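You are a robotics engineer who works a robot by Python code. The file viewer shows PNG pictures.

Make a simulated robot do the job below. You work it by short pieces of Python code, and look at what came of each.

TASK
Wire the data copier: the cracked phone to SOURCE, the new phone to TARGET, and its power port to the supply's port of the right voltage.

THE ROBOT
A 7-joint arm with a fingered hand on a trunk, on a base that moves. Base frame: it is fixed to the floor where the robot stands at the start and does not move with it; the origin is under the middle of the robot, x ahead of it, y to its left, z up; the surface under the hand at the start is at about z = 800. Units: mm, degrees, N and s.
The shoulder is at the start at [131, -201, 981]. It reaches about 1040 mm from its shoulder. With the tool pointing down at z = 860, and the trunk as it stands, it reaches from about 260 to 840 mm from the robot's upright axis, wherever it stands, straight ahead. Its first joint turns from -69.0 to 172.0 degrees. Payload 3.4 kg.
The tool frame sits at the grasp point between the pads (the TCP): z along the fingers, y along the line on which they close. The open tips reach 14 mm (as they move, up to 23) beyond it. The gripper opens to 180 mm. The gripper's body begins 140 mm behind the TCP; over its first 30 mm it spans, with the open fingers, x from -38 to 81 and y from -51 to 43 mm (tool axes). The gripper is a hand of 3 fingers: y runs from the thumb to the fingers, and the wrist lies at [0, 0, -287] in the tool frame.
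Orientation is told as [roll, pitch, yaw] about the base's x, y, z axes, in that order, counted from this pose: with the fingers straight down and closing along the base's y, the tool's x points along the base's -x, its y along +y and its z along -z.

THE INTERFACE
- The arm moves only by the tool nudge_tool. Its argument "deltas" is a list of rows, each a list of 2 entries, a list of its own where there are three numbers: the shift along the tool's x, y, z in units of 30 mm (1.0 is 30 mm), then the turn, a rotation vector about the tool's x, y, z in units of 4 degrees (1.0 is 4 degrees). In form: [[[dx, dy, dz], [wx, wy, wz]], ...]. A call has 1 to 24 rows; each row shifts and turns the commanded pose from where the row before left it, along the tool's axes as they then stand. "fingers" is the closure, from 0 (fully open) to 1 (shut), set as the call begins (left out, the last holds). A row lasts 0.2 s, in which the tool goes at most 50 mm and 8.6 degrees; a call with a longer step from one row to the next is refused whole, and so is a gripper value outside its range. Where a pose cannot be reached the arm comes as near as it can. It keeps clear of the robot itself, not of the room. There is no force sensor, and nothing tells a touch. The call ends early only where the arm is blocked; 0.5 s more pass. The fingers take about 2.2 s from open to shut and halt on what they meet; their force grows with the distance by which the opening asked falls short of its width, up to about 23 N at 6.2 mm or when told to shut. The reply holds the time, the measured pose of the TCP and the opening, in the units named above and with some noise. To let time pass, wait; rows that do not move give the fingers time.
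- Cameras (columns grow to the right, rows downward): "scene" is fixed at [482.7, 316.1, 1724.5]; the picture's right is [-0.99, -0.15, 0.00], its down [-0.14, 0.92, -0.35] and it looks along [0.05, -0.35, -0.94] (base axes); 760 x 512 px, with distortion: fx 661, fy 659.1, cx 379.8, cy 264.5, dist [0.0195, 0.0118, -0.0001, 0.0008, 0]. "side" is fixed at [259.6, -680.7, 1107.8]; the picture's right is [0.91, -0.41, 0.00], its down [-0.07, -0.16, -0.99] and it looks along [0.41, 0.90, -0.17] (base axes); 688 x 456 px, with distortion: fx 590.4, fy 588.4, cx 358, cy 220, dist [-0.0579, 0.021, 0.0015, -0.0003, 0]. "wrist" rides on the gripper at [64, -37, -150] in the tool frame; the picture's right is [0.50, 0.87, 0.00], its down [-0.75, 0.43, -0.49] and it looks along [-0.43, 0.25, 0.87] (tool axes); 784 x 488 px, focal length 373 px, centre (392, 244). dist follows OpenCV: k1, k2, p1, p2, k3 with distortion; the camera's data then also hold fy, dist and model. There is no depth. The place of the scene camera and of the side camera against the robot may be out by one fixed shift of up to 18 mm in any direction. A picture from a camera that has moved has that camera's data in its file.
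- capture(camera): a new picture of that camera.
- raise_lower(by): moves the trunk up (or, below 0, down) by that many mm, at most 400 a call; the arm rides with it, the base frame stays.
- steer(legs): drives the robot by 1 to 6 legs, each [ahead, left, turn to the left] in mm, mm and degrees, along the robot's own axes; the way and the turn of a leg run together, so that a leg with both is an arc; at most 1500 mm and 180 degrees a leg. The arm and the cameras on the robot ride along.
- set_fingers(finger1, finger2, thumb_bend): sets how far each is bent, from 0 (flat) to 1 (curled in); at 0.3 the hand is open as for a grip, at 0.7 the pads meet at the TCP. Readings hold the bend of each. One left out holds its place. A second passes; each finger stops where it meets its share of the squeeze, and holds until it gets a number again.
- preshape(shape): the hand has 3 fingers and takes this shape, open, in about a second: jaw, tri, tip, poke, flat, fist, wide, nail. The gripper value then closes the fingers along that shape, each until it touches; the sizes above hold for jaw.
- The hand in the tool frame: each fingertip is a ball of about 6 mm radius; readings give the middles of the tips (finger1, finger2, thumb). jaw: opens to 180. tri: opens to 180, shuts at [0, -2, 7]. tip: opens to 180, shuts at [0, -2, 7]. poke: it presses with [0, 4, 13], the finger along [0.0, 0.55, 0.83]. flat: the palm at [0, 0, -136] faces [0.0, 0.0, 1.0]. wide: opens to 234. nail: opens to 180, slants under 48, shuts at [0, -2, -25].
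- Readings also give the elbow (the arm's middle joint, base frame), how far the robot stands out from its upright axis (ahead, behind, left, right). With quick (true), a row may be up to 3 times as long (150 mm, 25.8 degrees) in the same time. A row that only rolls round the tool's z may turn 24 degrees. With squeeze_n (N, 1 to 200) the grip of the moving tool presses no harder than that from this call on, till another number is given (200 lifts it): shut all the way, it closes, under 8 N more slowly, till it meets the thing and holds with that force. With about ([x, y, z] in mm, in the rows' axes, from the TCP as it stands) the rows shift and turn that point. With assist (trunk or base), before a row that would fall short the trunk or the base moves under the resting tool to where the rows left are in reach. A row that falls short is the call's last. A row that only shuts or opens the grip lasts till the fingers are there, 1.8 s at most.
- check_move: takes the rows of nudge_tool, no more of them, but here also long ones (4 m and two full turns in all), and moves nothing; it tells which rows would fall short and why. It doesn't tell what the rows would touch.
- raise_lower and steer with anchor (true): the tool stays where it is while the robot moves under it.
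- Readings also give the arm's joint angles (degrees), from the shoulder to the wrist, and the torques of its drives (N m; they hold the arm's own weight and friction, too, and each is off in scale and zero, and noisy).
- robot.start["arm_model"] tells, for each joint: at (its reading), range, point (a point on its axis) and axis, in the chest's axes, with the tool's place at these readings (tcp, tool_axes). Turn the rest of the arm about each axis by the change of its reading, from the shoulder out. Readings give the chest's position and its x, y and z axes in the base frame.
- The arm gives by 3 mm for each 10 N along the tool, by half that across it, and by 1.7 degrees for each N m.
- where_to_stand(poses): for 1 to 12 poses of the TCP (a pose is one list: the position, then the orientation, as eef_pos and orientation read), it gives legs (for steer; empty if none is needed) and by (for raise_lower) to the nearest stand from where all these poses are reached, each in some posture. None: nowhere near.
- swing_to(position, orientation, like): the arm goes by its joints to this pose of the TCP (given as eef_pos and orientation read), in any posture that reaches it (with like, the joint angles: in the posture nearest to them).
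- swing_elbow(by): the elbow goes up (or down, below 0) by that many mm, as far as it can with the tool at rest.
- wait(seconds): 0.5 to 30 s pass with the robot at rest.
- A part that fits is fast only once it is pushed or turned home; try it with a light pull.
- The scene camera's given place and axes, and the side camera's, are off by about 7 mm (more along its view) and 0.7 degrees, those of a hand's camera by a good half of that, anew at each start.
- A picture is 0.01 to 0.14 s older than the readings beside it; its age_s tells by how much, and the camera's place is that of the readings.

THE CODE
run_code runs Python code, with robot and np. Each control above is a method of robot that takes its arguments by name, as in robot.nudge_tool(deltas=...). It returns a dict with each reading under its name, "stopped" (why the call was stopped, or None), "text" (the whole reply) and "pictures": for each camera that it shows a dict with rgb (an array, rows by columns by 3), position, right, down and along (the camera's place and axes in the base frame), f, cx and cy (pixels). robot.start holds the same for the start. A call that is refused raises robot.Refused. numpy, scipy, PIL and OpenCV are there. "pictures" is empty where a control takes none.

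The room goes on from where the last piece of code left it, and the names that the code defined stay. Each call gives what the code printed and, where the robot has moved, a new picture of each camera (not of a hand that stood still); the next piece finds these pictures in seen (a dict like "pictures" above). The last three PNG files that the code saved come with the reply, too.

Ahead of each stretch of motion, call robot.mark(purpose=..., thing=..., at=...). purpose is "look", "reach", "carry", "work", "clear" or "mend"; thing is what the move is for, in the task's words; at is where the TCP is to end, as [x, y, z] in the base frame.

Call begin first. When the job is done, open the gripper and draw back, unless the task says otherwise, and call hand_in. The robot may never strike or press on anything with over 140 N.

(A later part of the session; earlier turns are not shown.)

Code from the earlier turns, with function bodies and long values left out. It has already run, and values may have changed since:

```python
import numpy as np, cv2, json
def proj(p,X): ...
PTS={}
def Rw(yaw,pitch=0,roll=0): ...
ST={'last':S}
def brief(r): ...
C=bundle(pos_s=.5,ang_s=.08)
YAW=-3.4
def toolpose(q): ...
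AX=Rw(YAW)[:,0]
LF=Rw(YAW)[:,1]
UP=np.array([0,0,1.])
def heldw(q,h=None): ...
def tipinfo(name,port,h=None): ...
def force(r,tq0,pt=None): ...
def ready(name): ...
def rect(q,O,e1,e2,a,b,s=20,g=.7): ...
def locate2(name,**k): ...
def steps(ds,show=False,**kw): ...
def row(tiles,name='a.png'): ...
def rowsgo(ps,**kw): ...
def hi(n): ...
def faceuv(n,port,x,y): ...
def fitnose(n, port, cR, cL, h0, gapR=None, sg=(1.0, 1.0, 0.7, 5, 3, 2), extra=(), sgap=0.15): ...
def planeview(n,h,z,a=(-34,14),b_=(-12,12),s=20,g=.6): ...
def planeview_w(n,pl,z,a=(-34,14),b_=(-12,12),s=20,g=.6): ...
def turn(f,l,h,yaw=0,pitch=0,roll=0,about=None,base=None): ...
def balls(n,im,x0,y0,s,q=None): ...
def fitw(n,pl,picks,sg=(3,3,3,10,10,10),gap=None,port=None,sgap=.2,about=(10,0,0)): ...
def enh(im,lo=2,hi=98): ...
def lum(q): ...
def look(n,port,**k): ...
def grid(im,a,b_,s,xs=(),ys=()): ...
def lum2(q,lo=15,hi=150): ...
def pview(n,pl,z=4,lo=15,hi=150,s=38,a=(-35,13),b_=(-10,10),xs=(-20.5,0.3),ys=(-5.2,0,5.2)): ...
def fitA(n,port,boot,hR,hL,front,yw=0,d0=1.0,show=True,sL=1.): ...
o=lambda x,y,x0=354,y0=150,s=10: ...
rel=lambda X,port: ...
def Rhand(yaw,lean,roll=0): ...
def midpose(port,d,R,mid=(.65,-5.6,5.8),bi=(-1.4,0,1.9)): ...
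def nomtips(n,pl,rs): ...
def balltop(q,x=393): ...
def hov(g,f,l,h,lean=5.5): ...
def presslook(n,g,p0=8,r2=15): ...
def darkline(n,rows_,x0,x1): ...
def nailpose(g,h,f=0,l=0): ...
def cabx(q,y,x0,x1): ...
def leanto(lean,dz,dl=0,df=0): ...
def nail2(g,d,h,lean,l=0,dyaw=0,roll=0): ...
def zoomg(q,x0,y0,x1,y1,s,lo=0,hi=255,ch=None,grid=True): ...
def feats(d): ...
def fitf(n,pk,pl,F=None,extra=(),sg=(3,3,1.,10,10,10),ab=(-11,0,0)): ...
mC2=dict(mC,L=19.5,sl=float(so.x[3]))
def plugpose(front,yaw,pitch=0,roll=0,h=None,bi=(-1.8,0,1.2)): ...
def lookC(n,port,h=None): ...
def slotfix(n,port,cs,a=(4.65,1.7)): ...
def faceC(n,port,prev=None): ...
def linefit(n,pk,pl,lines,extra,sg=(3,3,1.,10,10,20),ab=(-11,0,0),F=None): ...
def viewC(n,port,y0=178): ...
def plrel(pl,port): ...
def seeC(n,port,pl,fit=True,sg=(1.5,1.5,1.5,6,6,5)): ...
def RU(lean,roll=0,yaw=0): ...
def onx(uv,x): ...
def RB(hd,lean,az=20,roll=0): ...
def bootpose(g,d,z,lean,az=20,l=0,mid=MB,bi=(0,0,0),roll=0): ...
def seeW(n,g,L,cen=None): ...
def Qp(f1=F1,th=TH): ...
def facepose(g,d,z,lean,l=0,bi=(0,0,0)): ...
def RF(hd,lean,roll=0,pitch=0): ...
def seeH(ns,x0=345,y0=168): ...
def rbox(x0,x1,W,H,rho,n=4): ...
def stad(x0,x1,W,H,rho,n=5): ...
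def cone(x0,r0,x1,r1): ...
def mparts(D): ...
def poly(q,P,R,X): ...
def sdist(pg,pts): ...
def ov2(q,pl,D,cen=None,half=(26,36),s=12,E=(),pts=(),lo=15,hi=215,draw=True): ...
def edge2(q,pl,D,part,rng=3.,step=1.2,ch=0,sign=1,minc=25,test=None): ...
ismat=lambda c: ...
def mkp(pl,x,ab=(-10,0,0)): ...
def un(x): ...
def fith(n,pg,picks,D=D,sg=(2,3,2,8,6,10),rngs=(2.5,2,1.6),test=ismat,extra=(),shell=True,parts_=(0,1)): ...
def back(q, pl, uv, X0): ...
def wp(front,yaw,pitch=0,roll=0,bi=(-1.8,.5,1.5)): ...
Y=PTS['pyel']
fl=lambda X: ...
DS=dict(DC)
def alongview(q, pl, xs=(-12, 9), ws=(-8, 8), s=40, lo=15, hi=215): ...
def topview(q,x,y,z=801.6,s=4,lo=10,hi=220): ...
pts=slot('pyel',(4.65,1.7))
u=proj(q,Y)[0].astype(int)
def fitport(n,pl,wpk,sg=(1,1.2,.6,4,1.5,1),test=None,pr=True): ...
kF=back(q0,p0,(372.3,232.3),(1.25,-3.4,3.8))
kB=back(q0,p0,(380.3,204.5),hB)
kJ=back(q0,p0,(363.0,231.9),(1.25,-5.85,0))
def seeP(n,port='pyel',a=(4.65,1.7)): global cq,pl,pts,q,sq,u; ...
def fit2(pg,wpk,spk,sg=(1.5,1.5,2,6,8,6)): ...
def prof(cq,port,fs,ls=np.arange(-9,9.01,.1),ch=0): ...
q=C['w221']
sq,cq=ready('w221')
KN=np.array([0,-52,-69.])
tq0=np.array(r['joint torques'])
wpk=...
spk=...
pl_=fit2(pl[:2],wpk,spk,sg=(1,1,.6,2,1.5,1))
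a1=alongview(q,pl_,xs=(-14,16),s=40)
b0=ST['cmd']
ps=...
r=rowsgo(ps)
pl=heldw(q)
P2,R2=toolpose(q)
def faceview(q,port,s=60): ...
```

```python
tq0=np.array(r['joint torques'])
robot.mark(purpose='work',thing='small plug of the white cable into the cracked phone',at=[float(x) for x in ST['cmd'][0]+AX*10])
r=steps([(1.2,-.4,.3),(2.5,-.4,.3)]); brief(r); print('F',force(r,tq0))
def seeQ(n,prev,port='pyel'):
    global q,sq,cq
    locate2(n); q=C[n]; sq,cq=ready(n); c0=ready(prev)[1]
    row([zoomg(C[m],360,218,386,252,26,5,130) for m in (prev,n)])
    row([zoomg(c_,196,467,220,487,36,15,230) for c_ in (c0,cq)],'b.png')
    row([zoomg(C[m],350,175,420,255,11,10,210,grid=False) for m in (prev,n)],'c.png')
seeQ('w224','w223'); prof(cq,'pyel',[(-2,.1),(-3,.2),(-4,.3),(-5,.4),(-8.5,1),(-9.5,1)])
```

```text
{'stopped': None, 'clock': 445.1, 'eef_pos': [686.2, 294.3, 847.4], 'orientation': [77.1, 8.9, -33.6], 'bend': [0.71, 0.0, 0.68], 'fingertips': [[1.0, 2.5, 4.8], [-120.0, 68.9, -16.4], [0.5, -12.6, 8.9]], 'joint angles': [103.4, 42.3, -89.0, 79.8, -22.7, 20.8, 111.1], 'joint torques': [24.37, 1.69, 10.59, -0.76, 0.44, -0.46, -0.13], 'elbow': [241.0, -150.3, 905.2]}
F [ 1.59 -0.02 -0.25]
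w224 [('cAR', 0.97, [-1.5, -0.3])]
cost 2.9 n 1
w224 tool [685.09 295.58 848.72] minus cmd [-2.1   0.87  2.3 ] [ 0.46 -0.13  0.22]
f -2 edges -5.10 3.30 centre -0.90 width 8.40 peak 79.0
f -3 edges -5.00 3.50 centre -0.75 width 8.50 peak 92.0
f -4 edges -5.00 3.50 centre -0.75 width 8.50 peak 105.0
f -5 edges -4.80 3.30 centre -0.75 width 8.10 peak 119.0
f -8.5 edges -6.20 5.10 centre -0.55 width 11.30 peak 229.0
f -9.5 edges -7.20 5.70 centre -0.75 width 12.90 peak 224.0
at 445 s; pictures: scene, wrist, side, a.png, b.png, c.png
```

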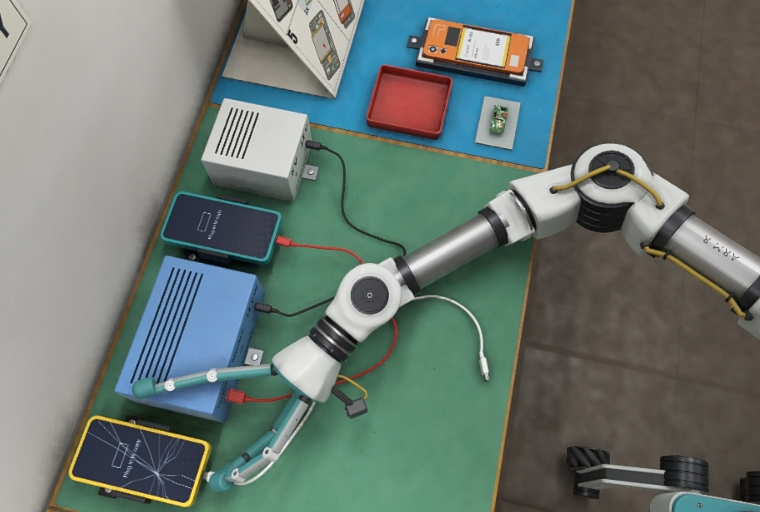

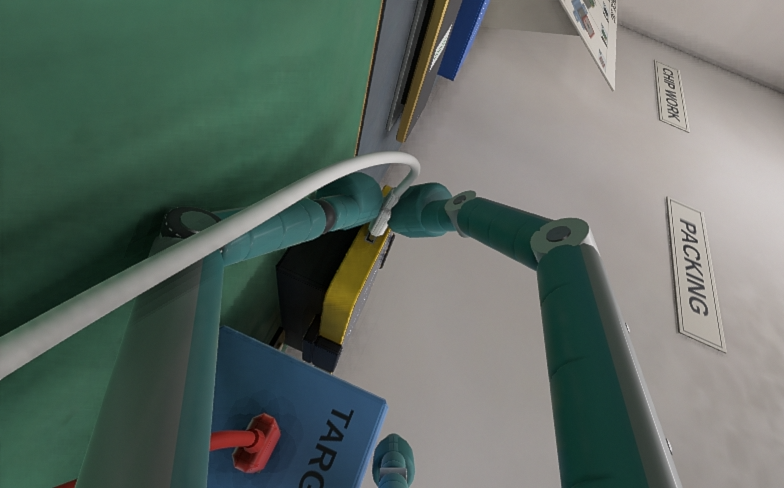

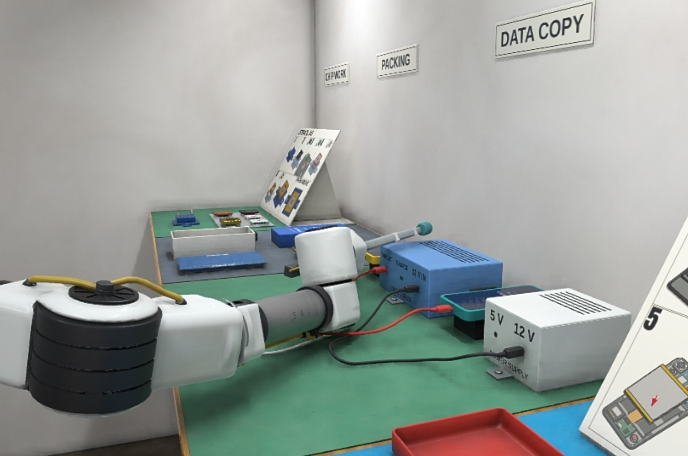

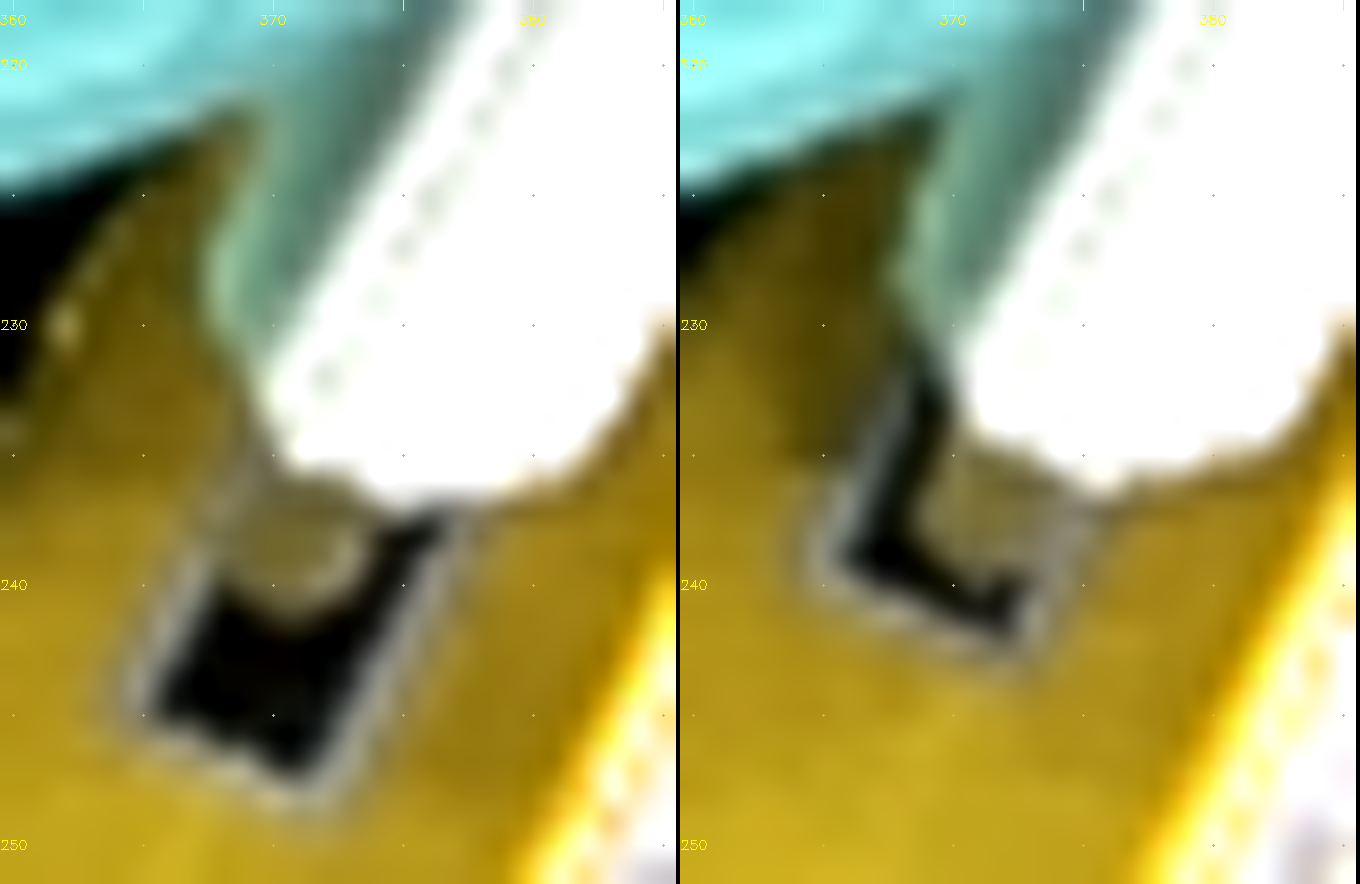

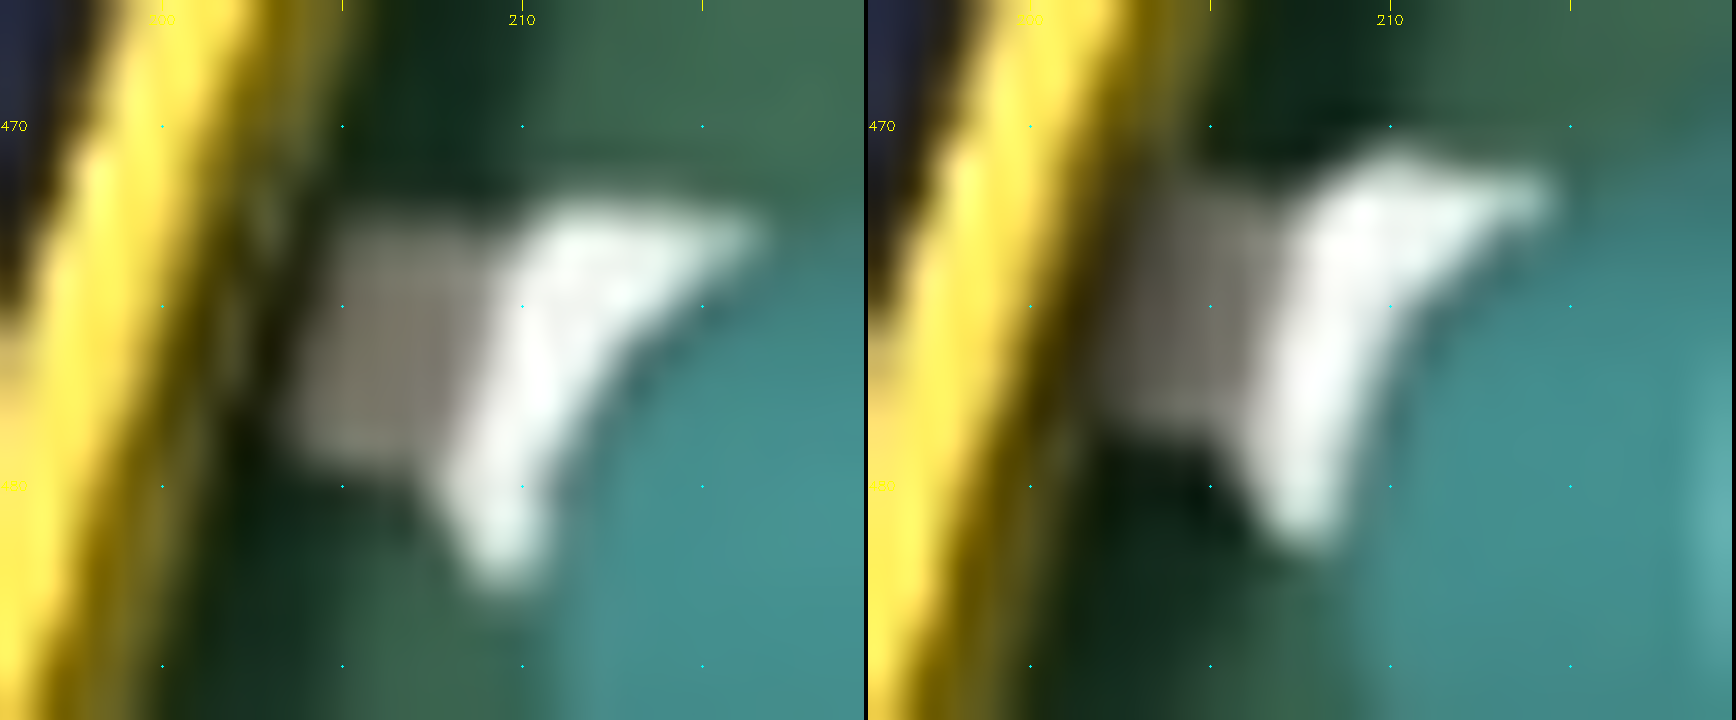

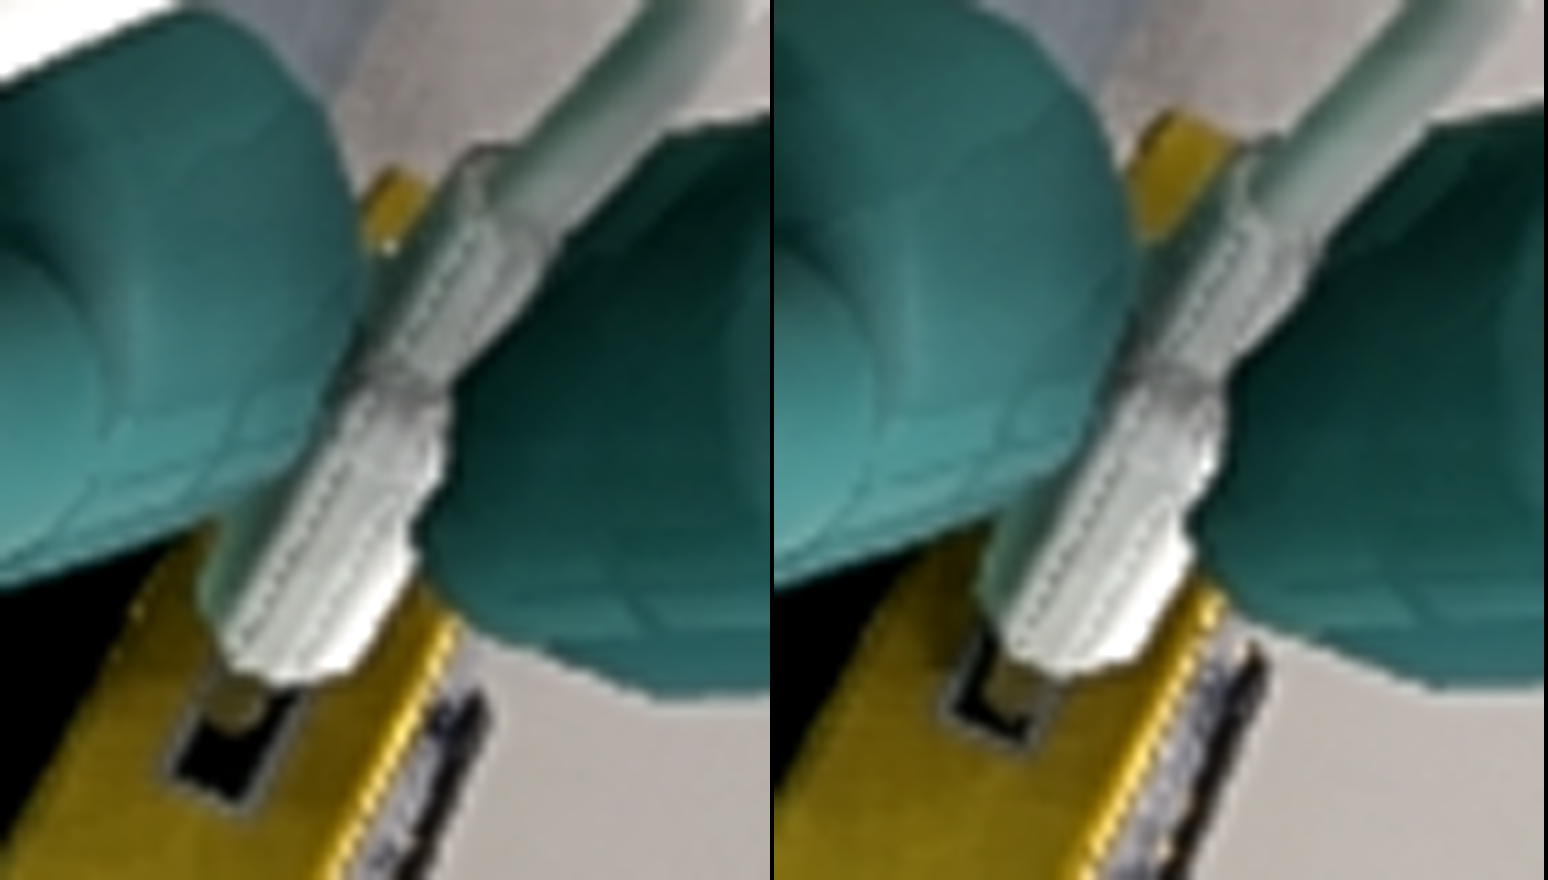

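```python
r=steps([(0,0,-.7),(.8,0,-.75),(1.6,0,-.8)]); brief(r); print('F',force(r,tq0))
seeQ('w225','w224'); prof(cq,'pyel',[(-2,.1),(-3,.2),(-4,.3),(-8,1)])
```

```text
{'stopped': None, 'clock': 446.0, 'eef_pos': [686.9, 293.8, 850.1], 'orientation': [77.1, 8.9, -33.6], 'bend': [0.71, 0.0, 0.68], 'fingertips': [[1.0, 2.5, 4.8], [-120.0, 68.9, -16.4], [0.5, -12.6, 8.9]], 'joint angles': [103.5, 42.1, -89.1, 79.5, -22.7, 20.9, 111.1], 'joint torques': [25.79, 1.7, 10.35, -1.22, 0.51, -0.82, -0.01], 'elbow': [241.9, -151.8, 906.2]}
F [ 3.22  0.65 -0.09]
w225 [('cAR', 1.0, [-1.6, 1.0])]
cost 4.0 n 1
w225 tool [686.29 295.81 849.09] minus cmd [-2.5   1.2   3.48] [ 0.48 -0.03  0.19]
f -2 edges -5.10 3.20 centre -0.95 width 8.30 peak 83.0
f -3 edges -5.00 3.60 centre -0.70 width 8.60 peak 93.0
f -4 edges -4.90 3.50 centre -0.70 width 8.40 peak 103.0
f -8 edges -7.10 5.60 centre -0.75 width 12.70 peak 234.0
at 446 s; pictures: scene, wrist, side, a.png, b.png, c.png
```

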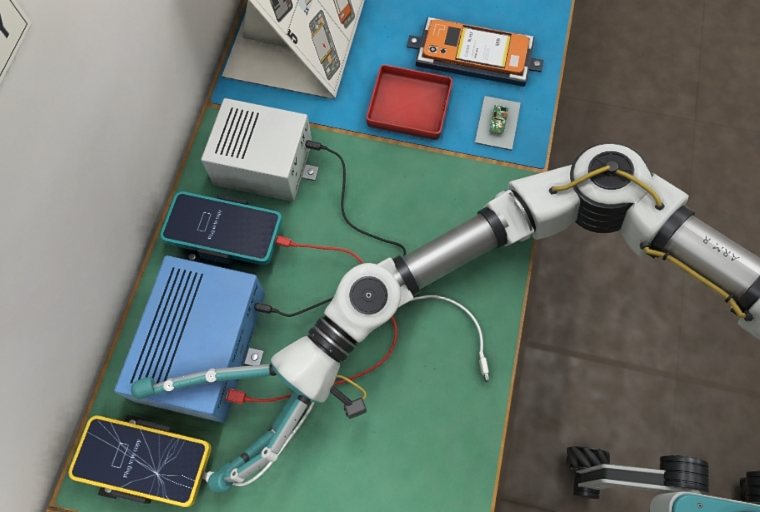

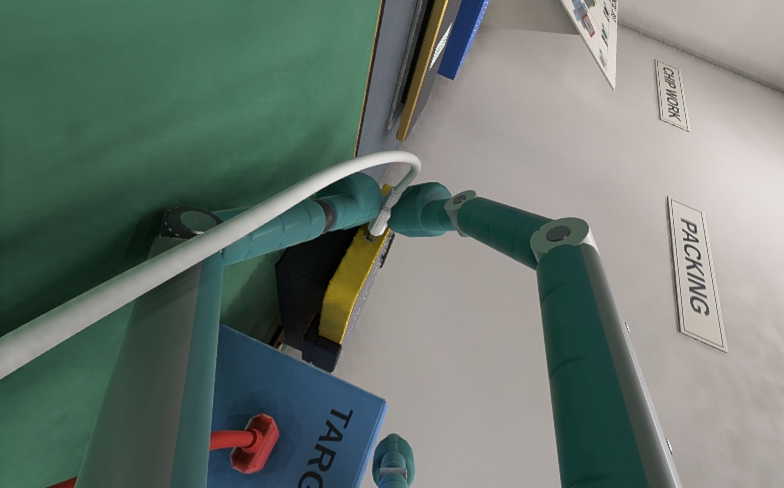

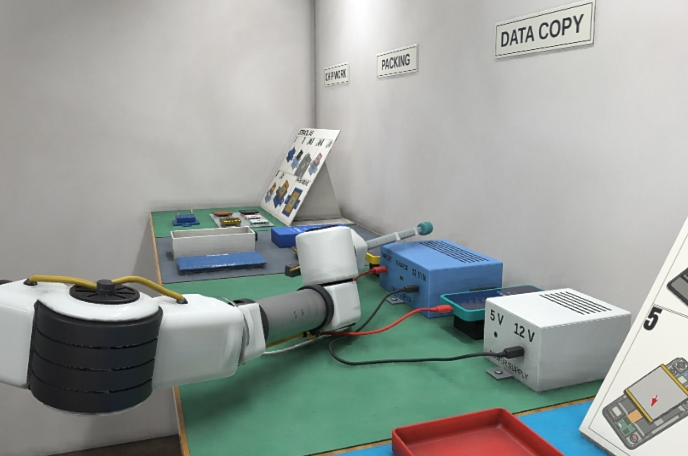

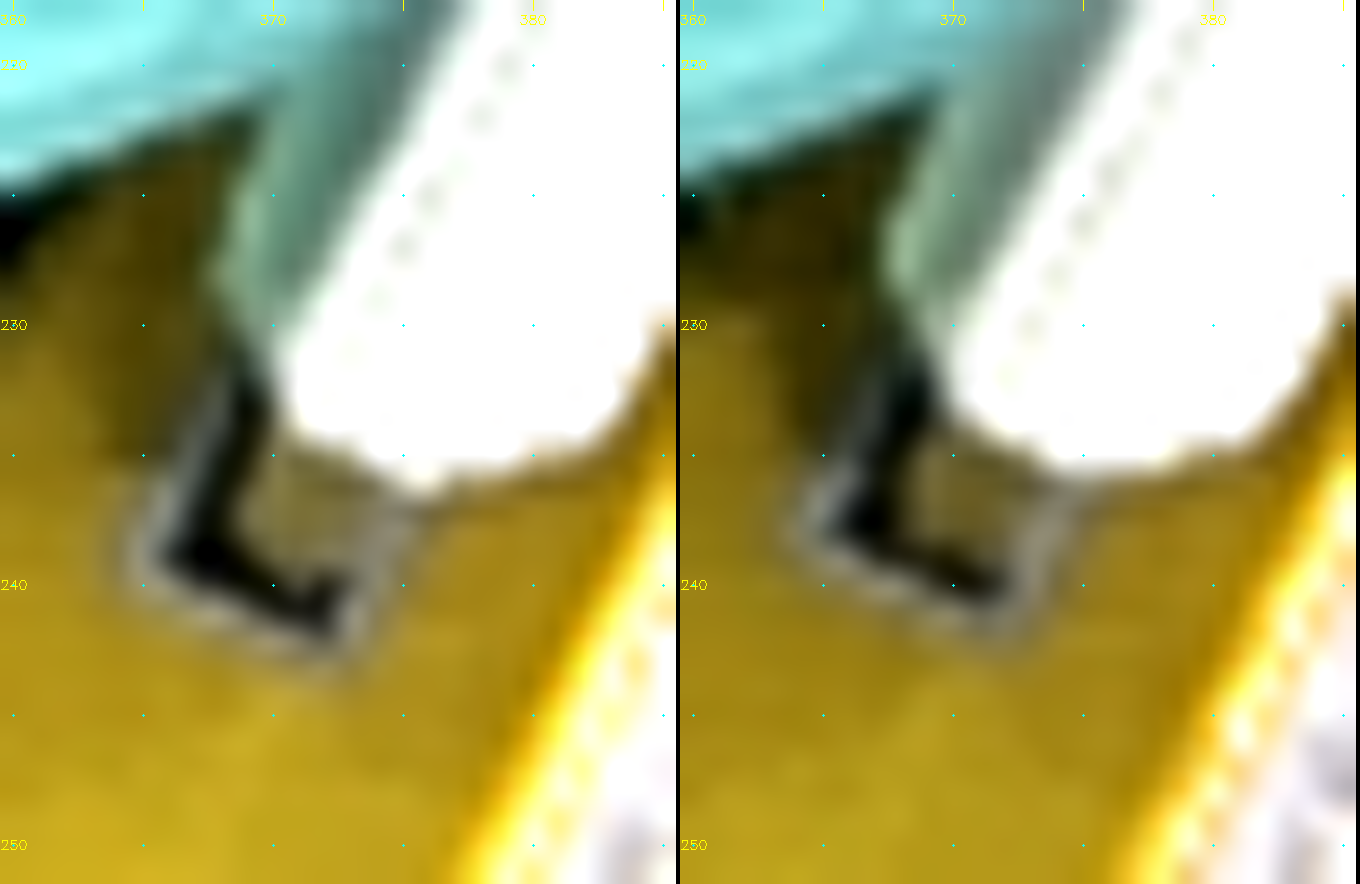

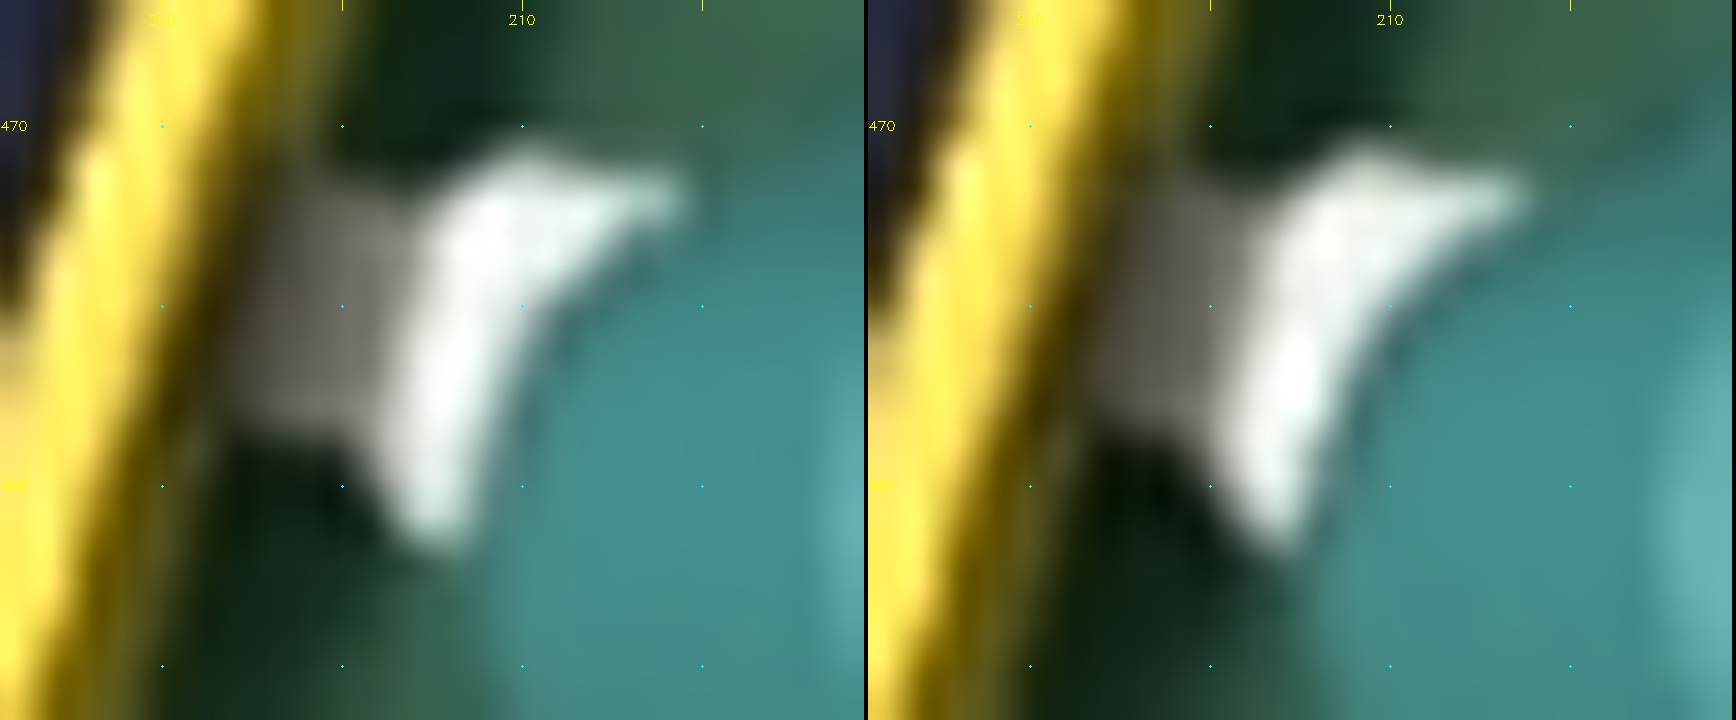

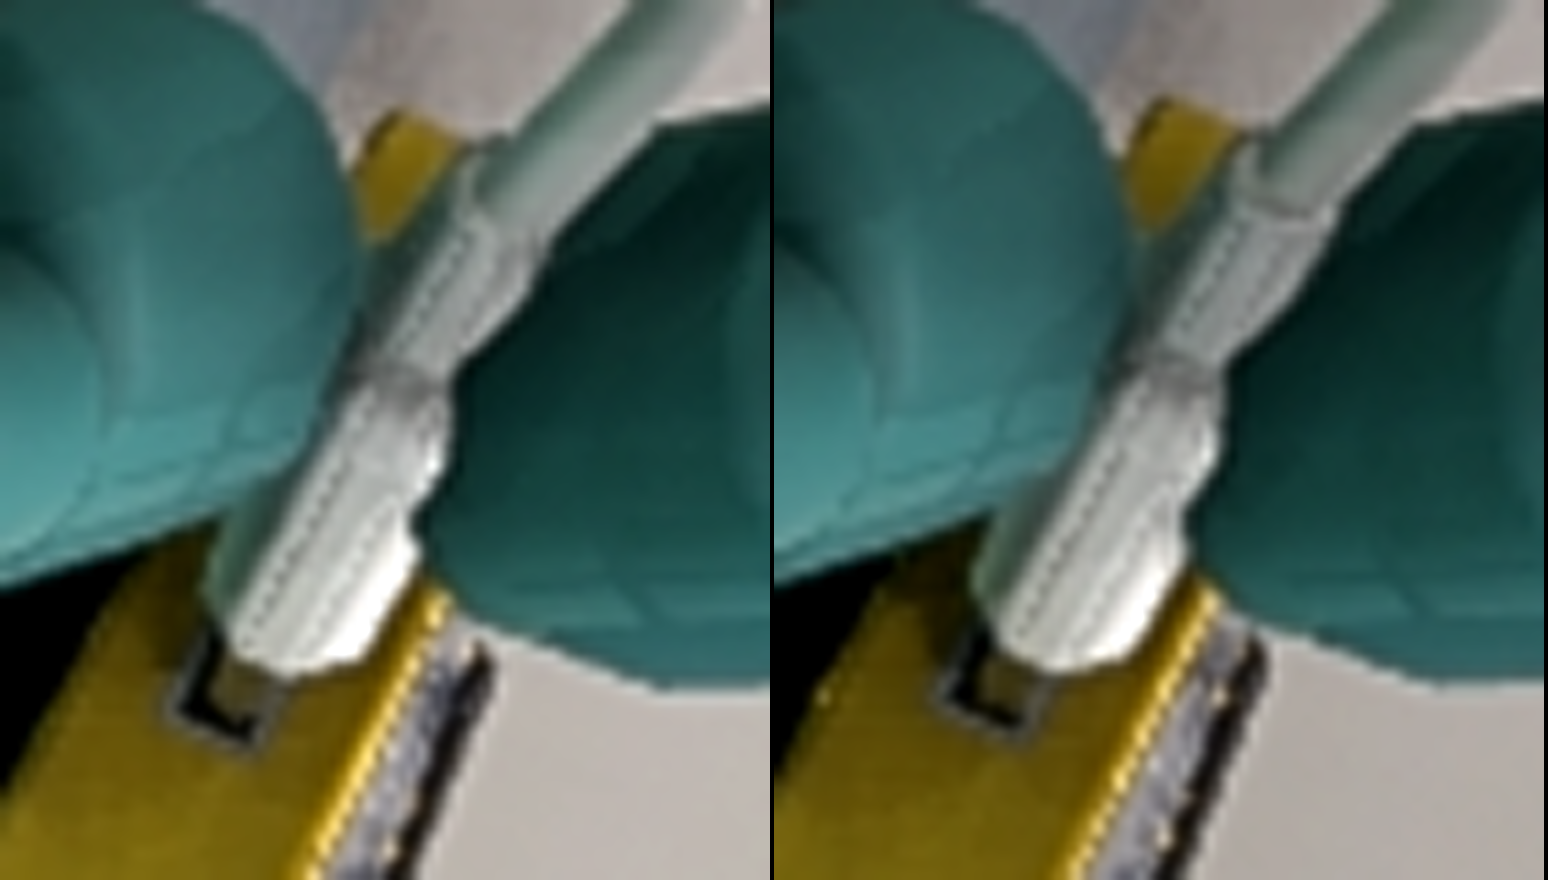

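```python
r=steps([(.8,0,-.4),(1.7,0,-.6),(2.6,0,-.7)]); brief(r); print('F',force(r,tq0))
seeQ('w226','w225'); prof(cq,'pyel',[(-2,.1),(-3,.2),(-7,1)])
```

```text
{'stopped': None, 'clock': 446.8, 'eef_pos': [689.6, 294.8, 847.4], 'orientation': [77.2, 9.0, -33.5], 'bend': [0.71, 0.0, 0.68], 'fingertips': [[1.7, 2.4, 5.6], [-120.0, 68.9, -16.4], [0.5, -12.6, 8.9]], 'joint angles': [103.3, 41.8, -89.0, 78.9, -22.5, 21.2, 110.9], 'joint torques': [24.38, 2.55, 10.19, -2.91, 0.44, -1.47, -0.13], 'elbow': [245.1, -149.2, 902.4]}
F [ 5.82  0.18 -1.4 ]
w226 [('cAR', 0.99, [-1.7, -0.8])]
cost 4.1 n 1
w226 tool [688.29 296.3  847.98] minus cmd [-3.1   1.84  3.06] [ 0.51 -0.07  0.28]
f -2 edges -4.80 3.60 centre -0.60 width 8.40 peak 112.0
f -3 edges -4.90 3.70 centre -0.60 width 8.60 peak 119.0
f -7 edges -5.80 5.90 centre 0.05 width 11.70 peak 221.0
at 447 s; pictures: scene, wrist, side, a.png, b.png, c.png
```

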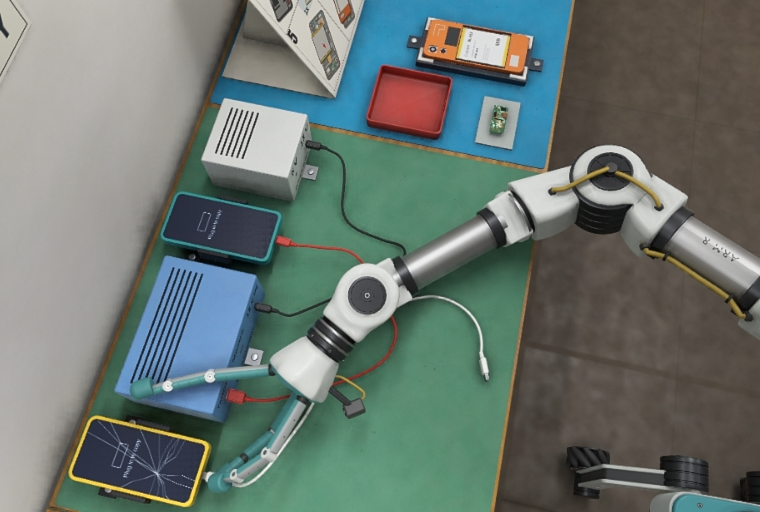

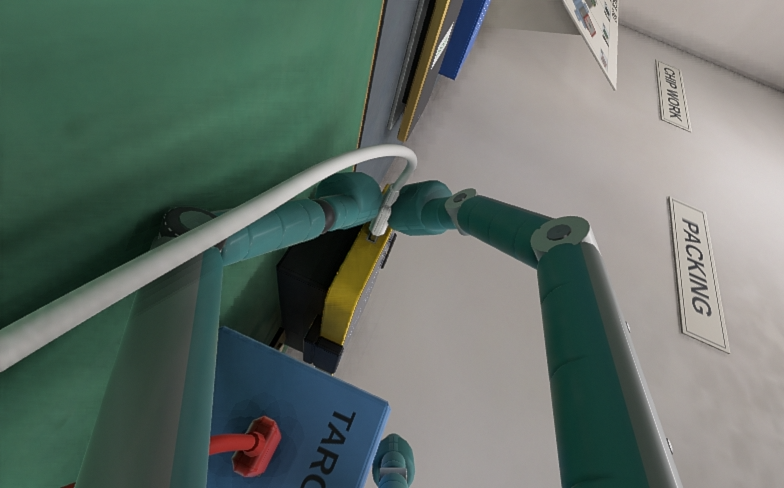

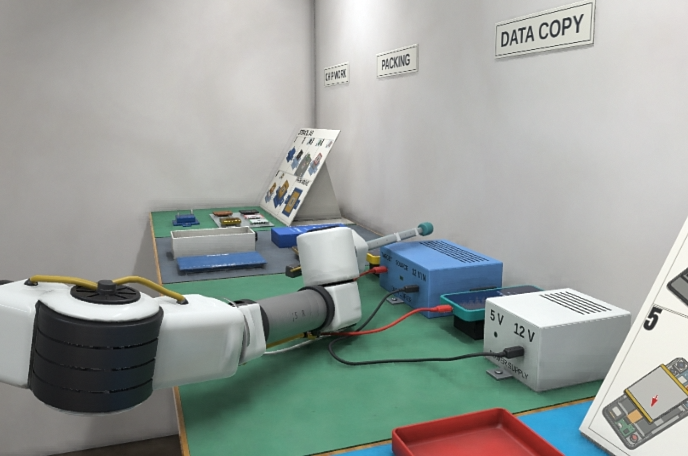

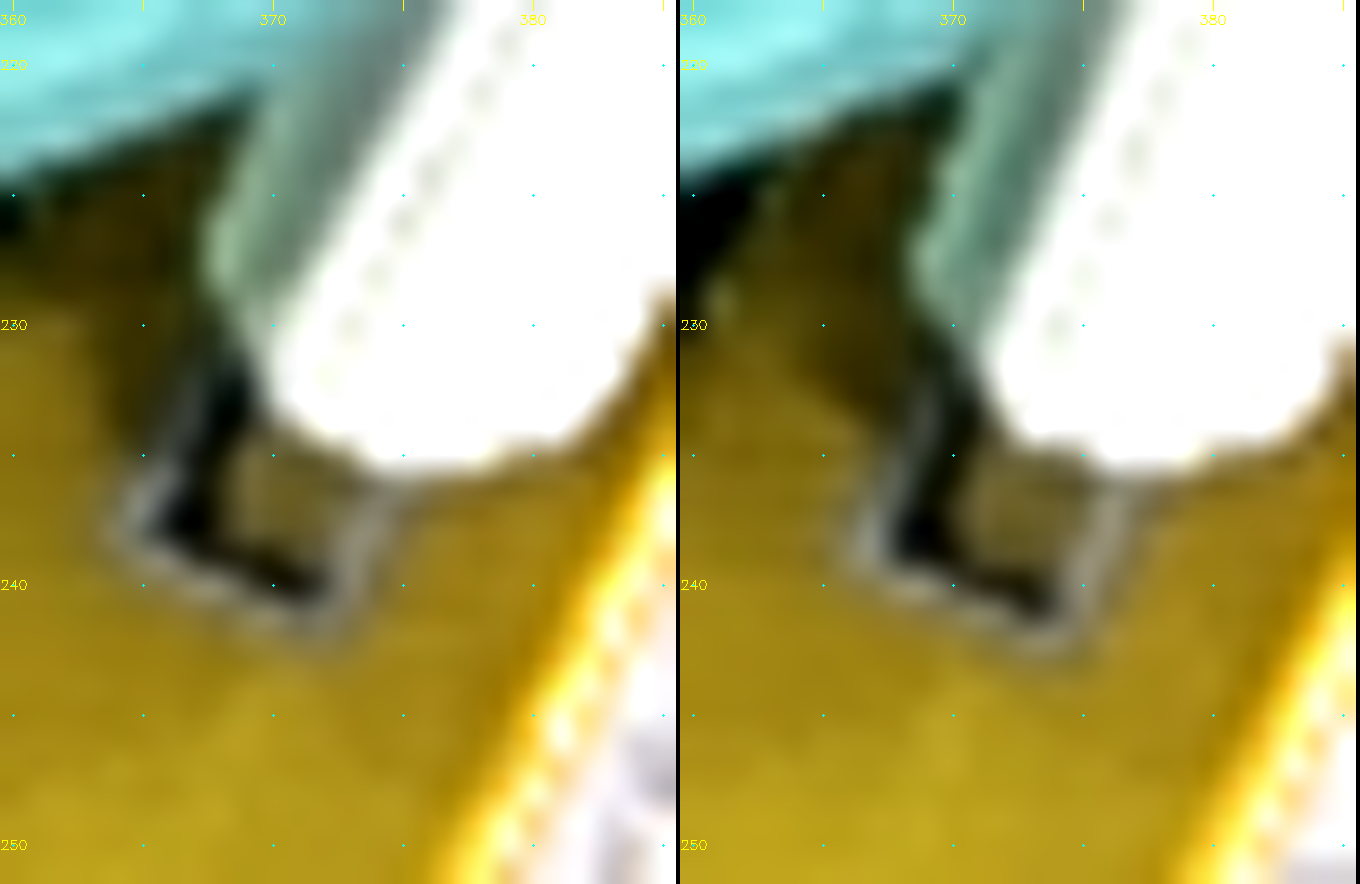

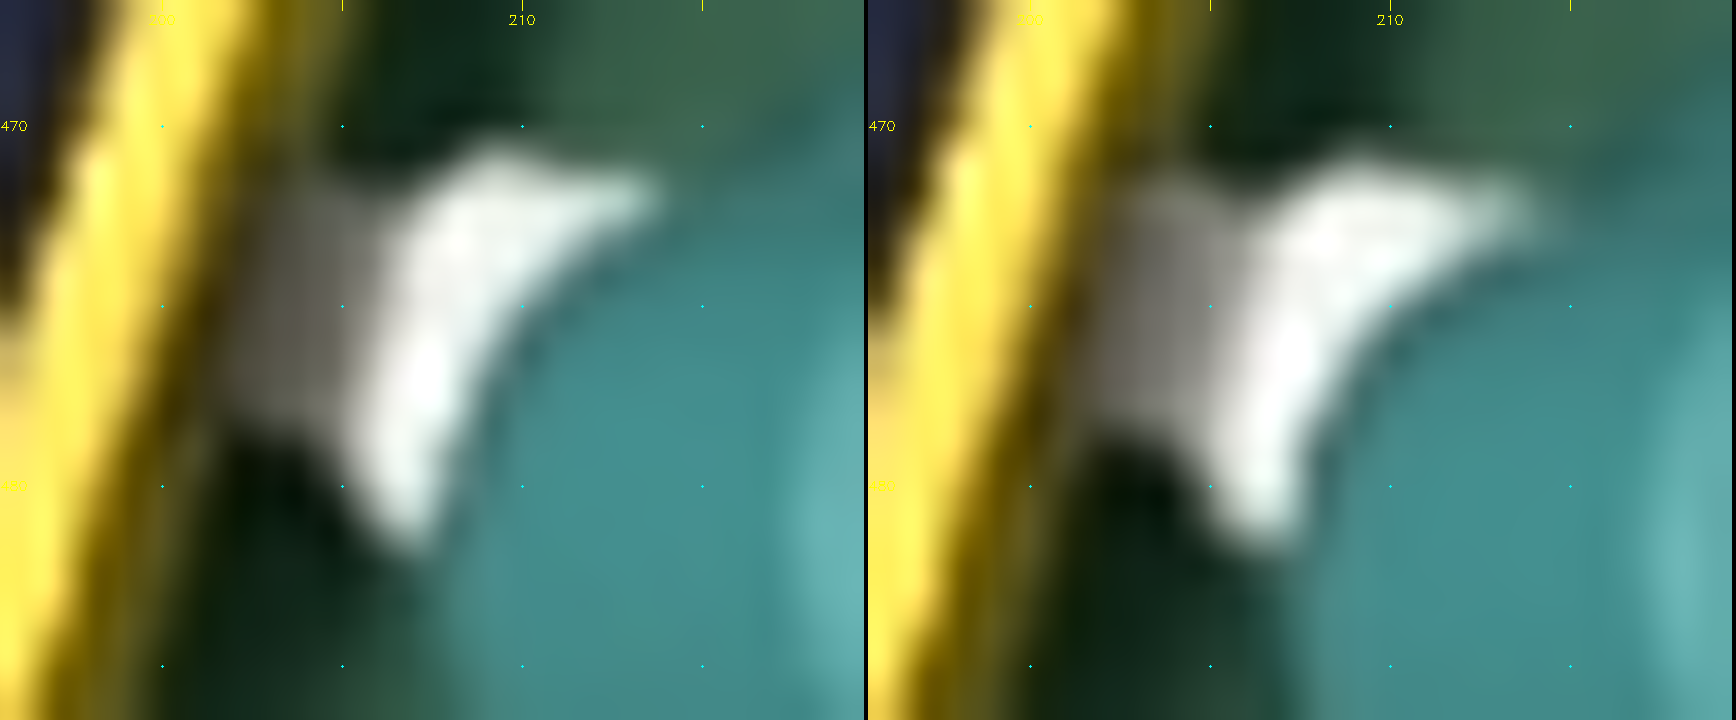

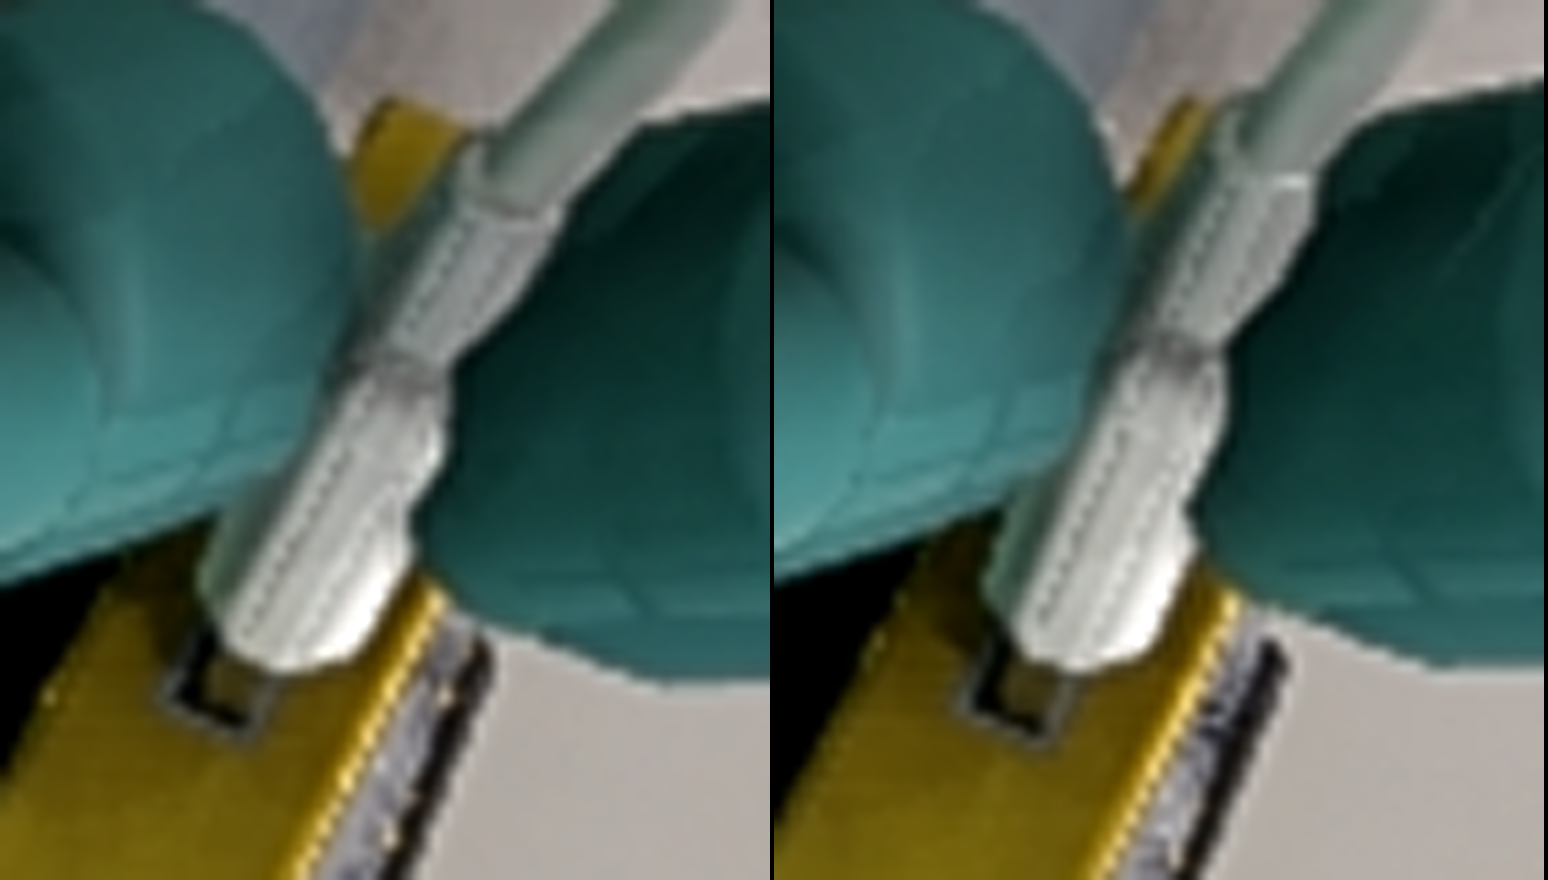

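```python
r=steps([(-1,0,0),(-2,-.1,0),(-2.8,-.1,0)]); brief(r); print('F',force(r,tq0))
seeQ('w227','w226'); prof(cq,'pyel',[(-2,.1),(-3,.2),(-7,1)])
```

```text
{'stopped': None, 'clock': 447.7, 'eef_pos': [688.0, 295.8, 846.9], 'orientation': [76.7, 8.8, -33.9], 'bend': [0.71, 0.0, 0.68], 'fingertips': [[1.7, 2.4, 5.6], [-120.0, 68.9, -16.4], [0.5, -12.6, 8.9]], 'joint angles': [104.1, 42.0, -90.0, 79.6, -23.1, 20.4, 111.8], 'joint torques': [24.56, 1.25, 9.67, 0.2, 0.21, -0.39, 0.02], 'elbow': [243.1, -150.7, 905.9]}
F [ 2.28  1.97 -1.39]
w227 []
w227 tool [687.6  295.72 846.82] minus cmd [-0.98  1.2   1.9 ] [-0.    0.02 -0.14]
f -2 edges -4.70 3.50 centre -0.60 width 8.20 peak 116.0
f -3 edges -4.80 3.60 centre -0.60 width 8.40 peak 134.0
f -7 edges -5.80 5.10 centre -0.35 width 10.90 peak 229.0
at 448 s; pictures: scene, wrist, side, a.png, b.png, c.png
```

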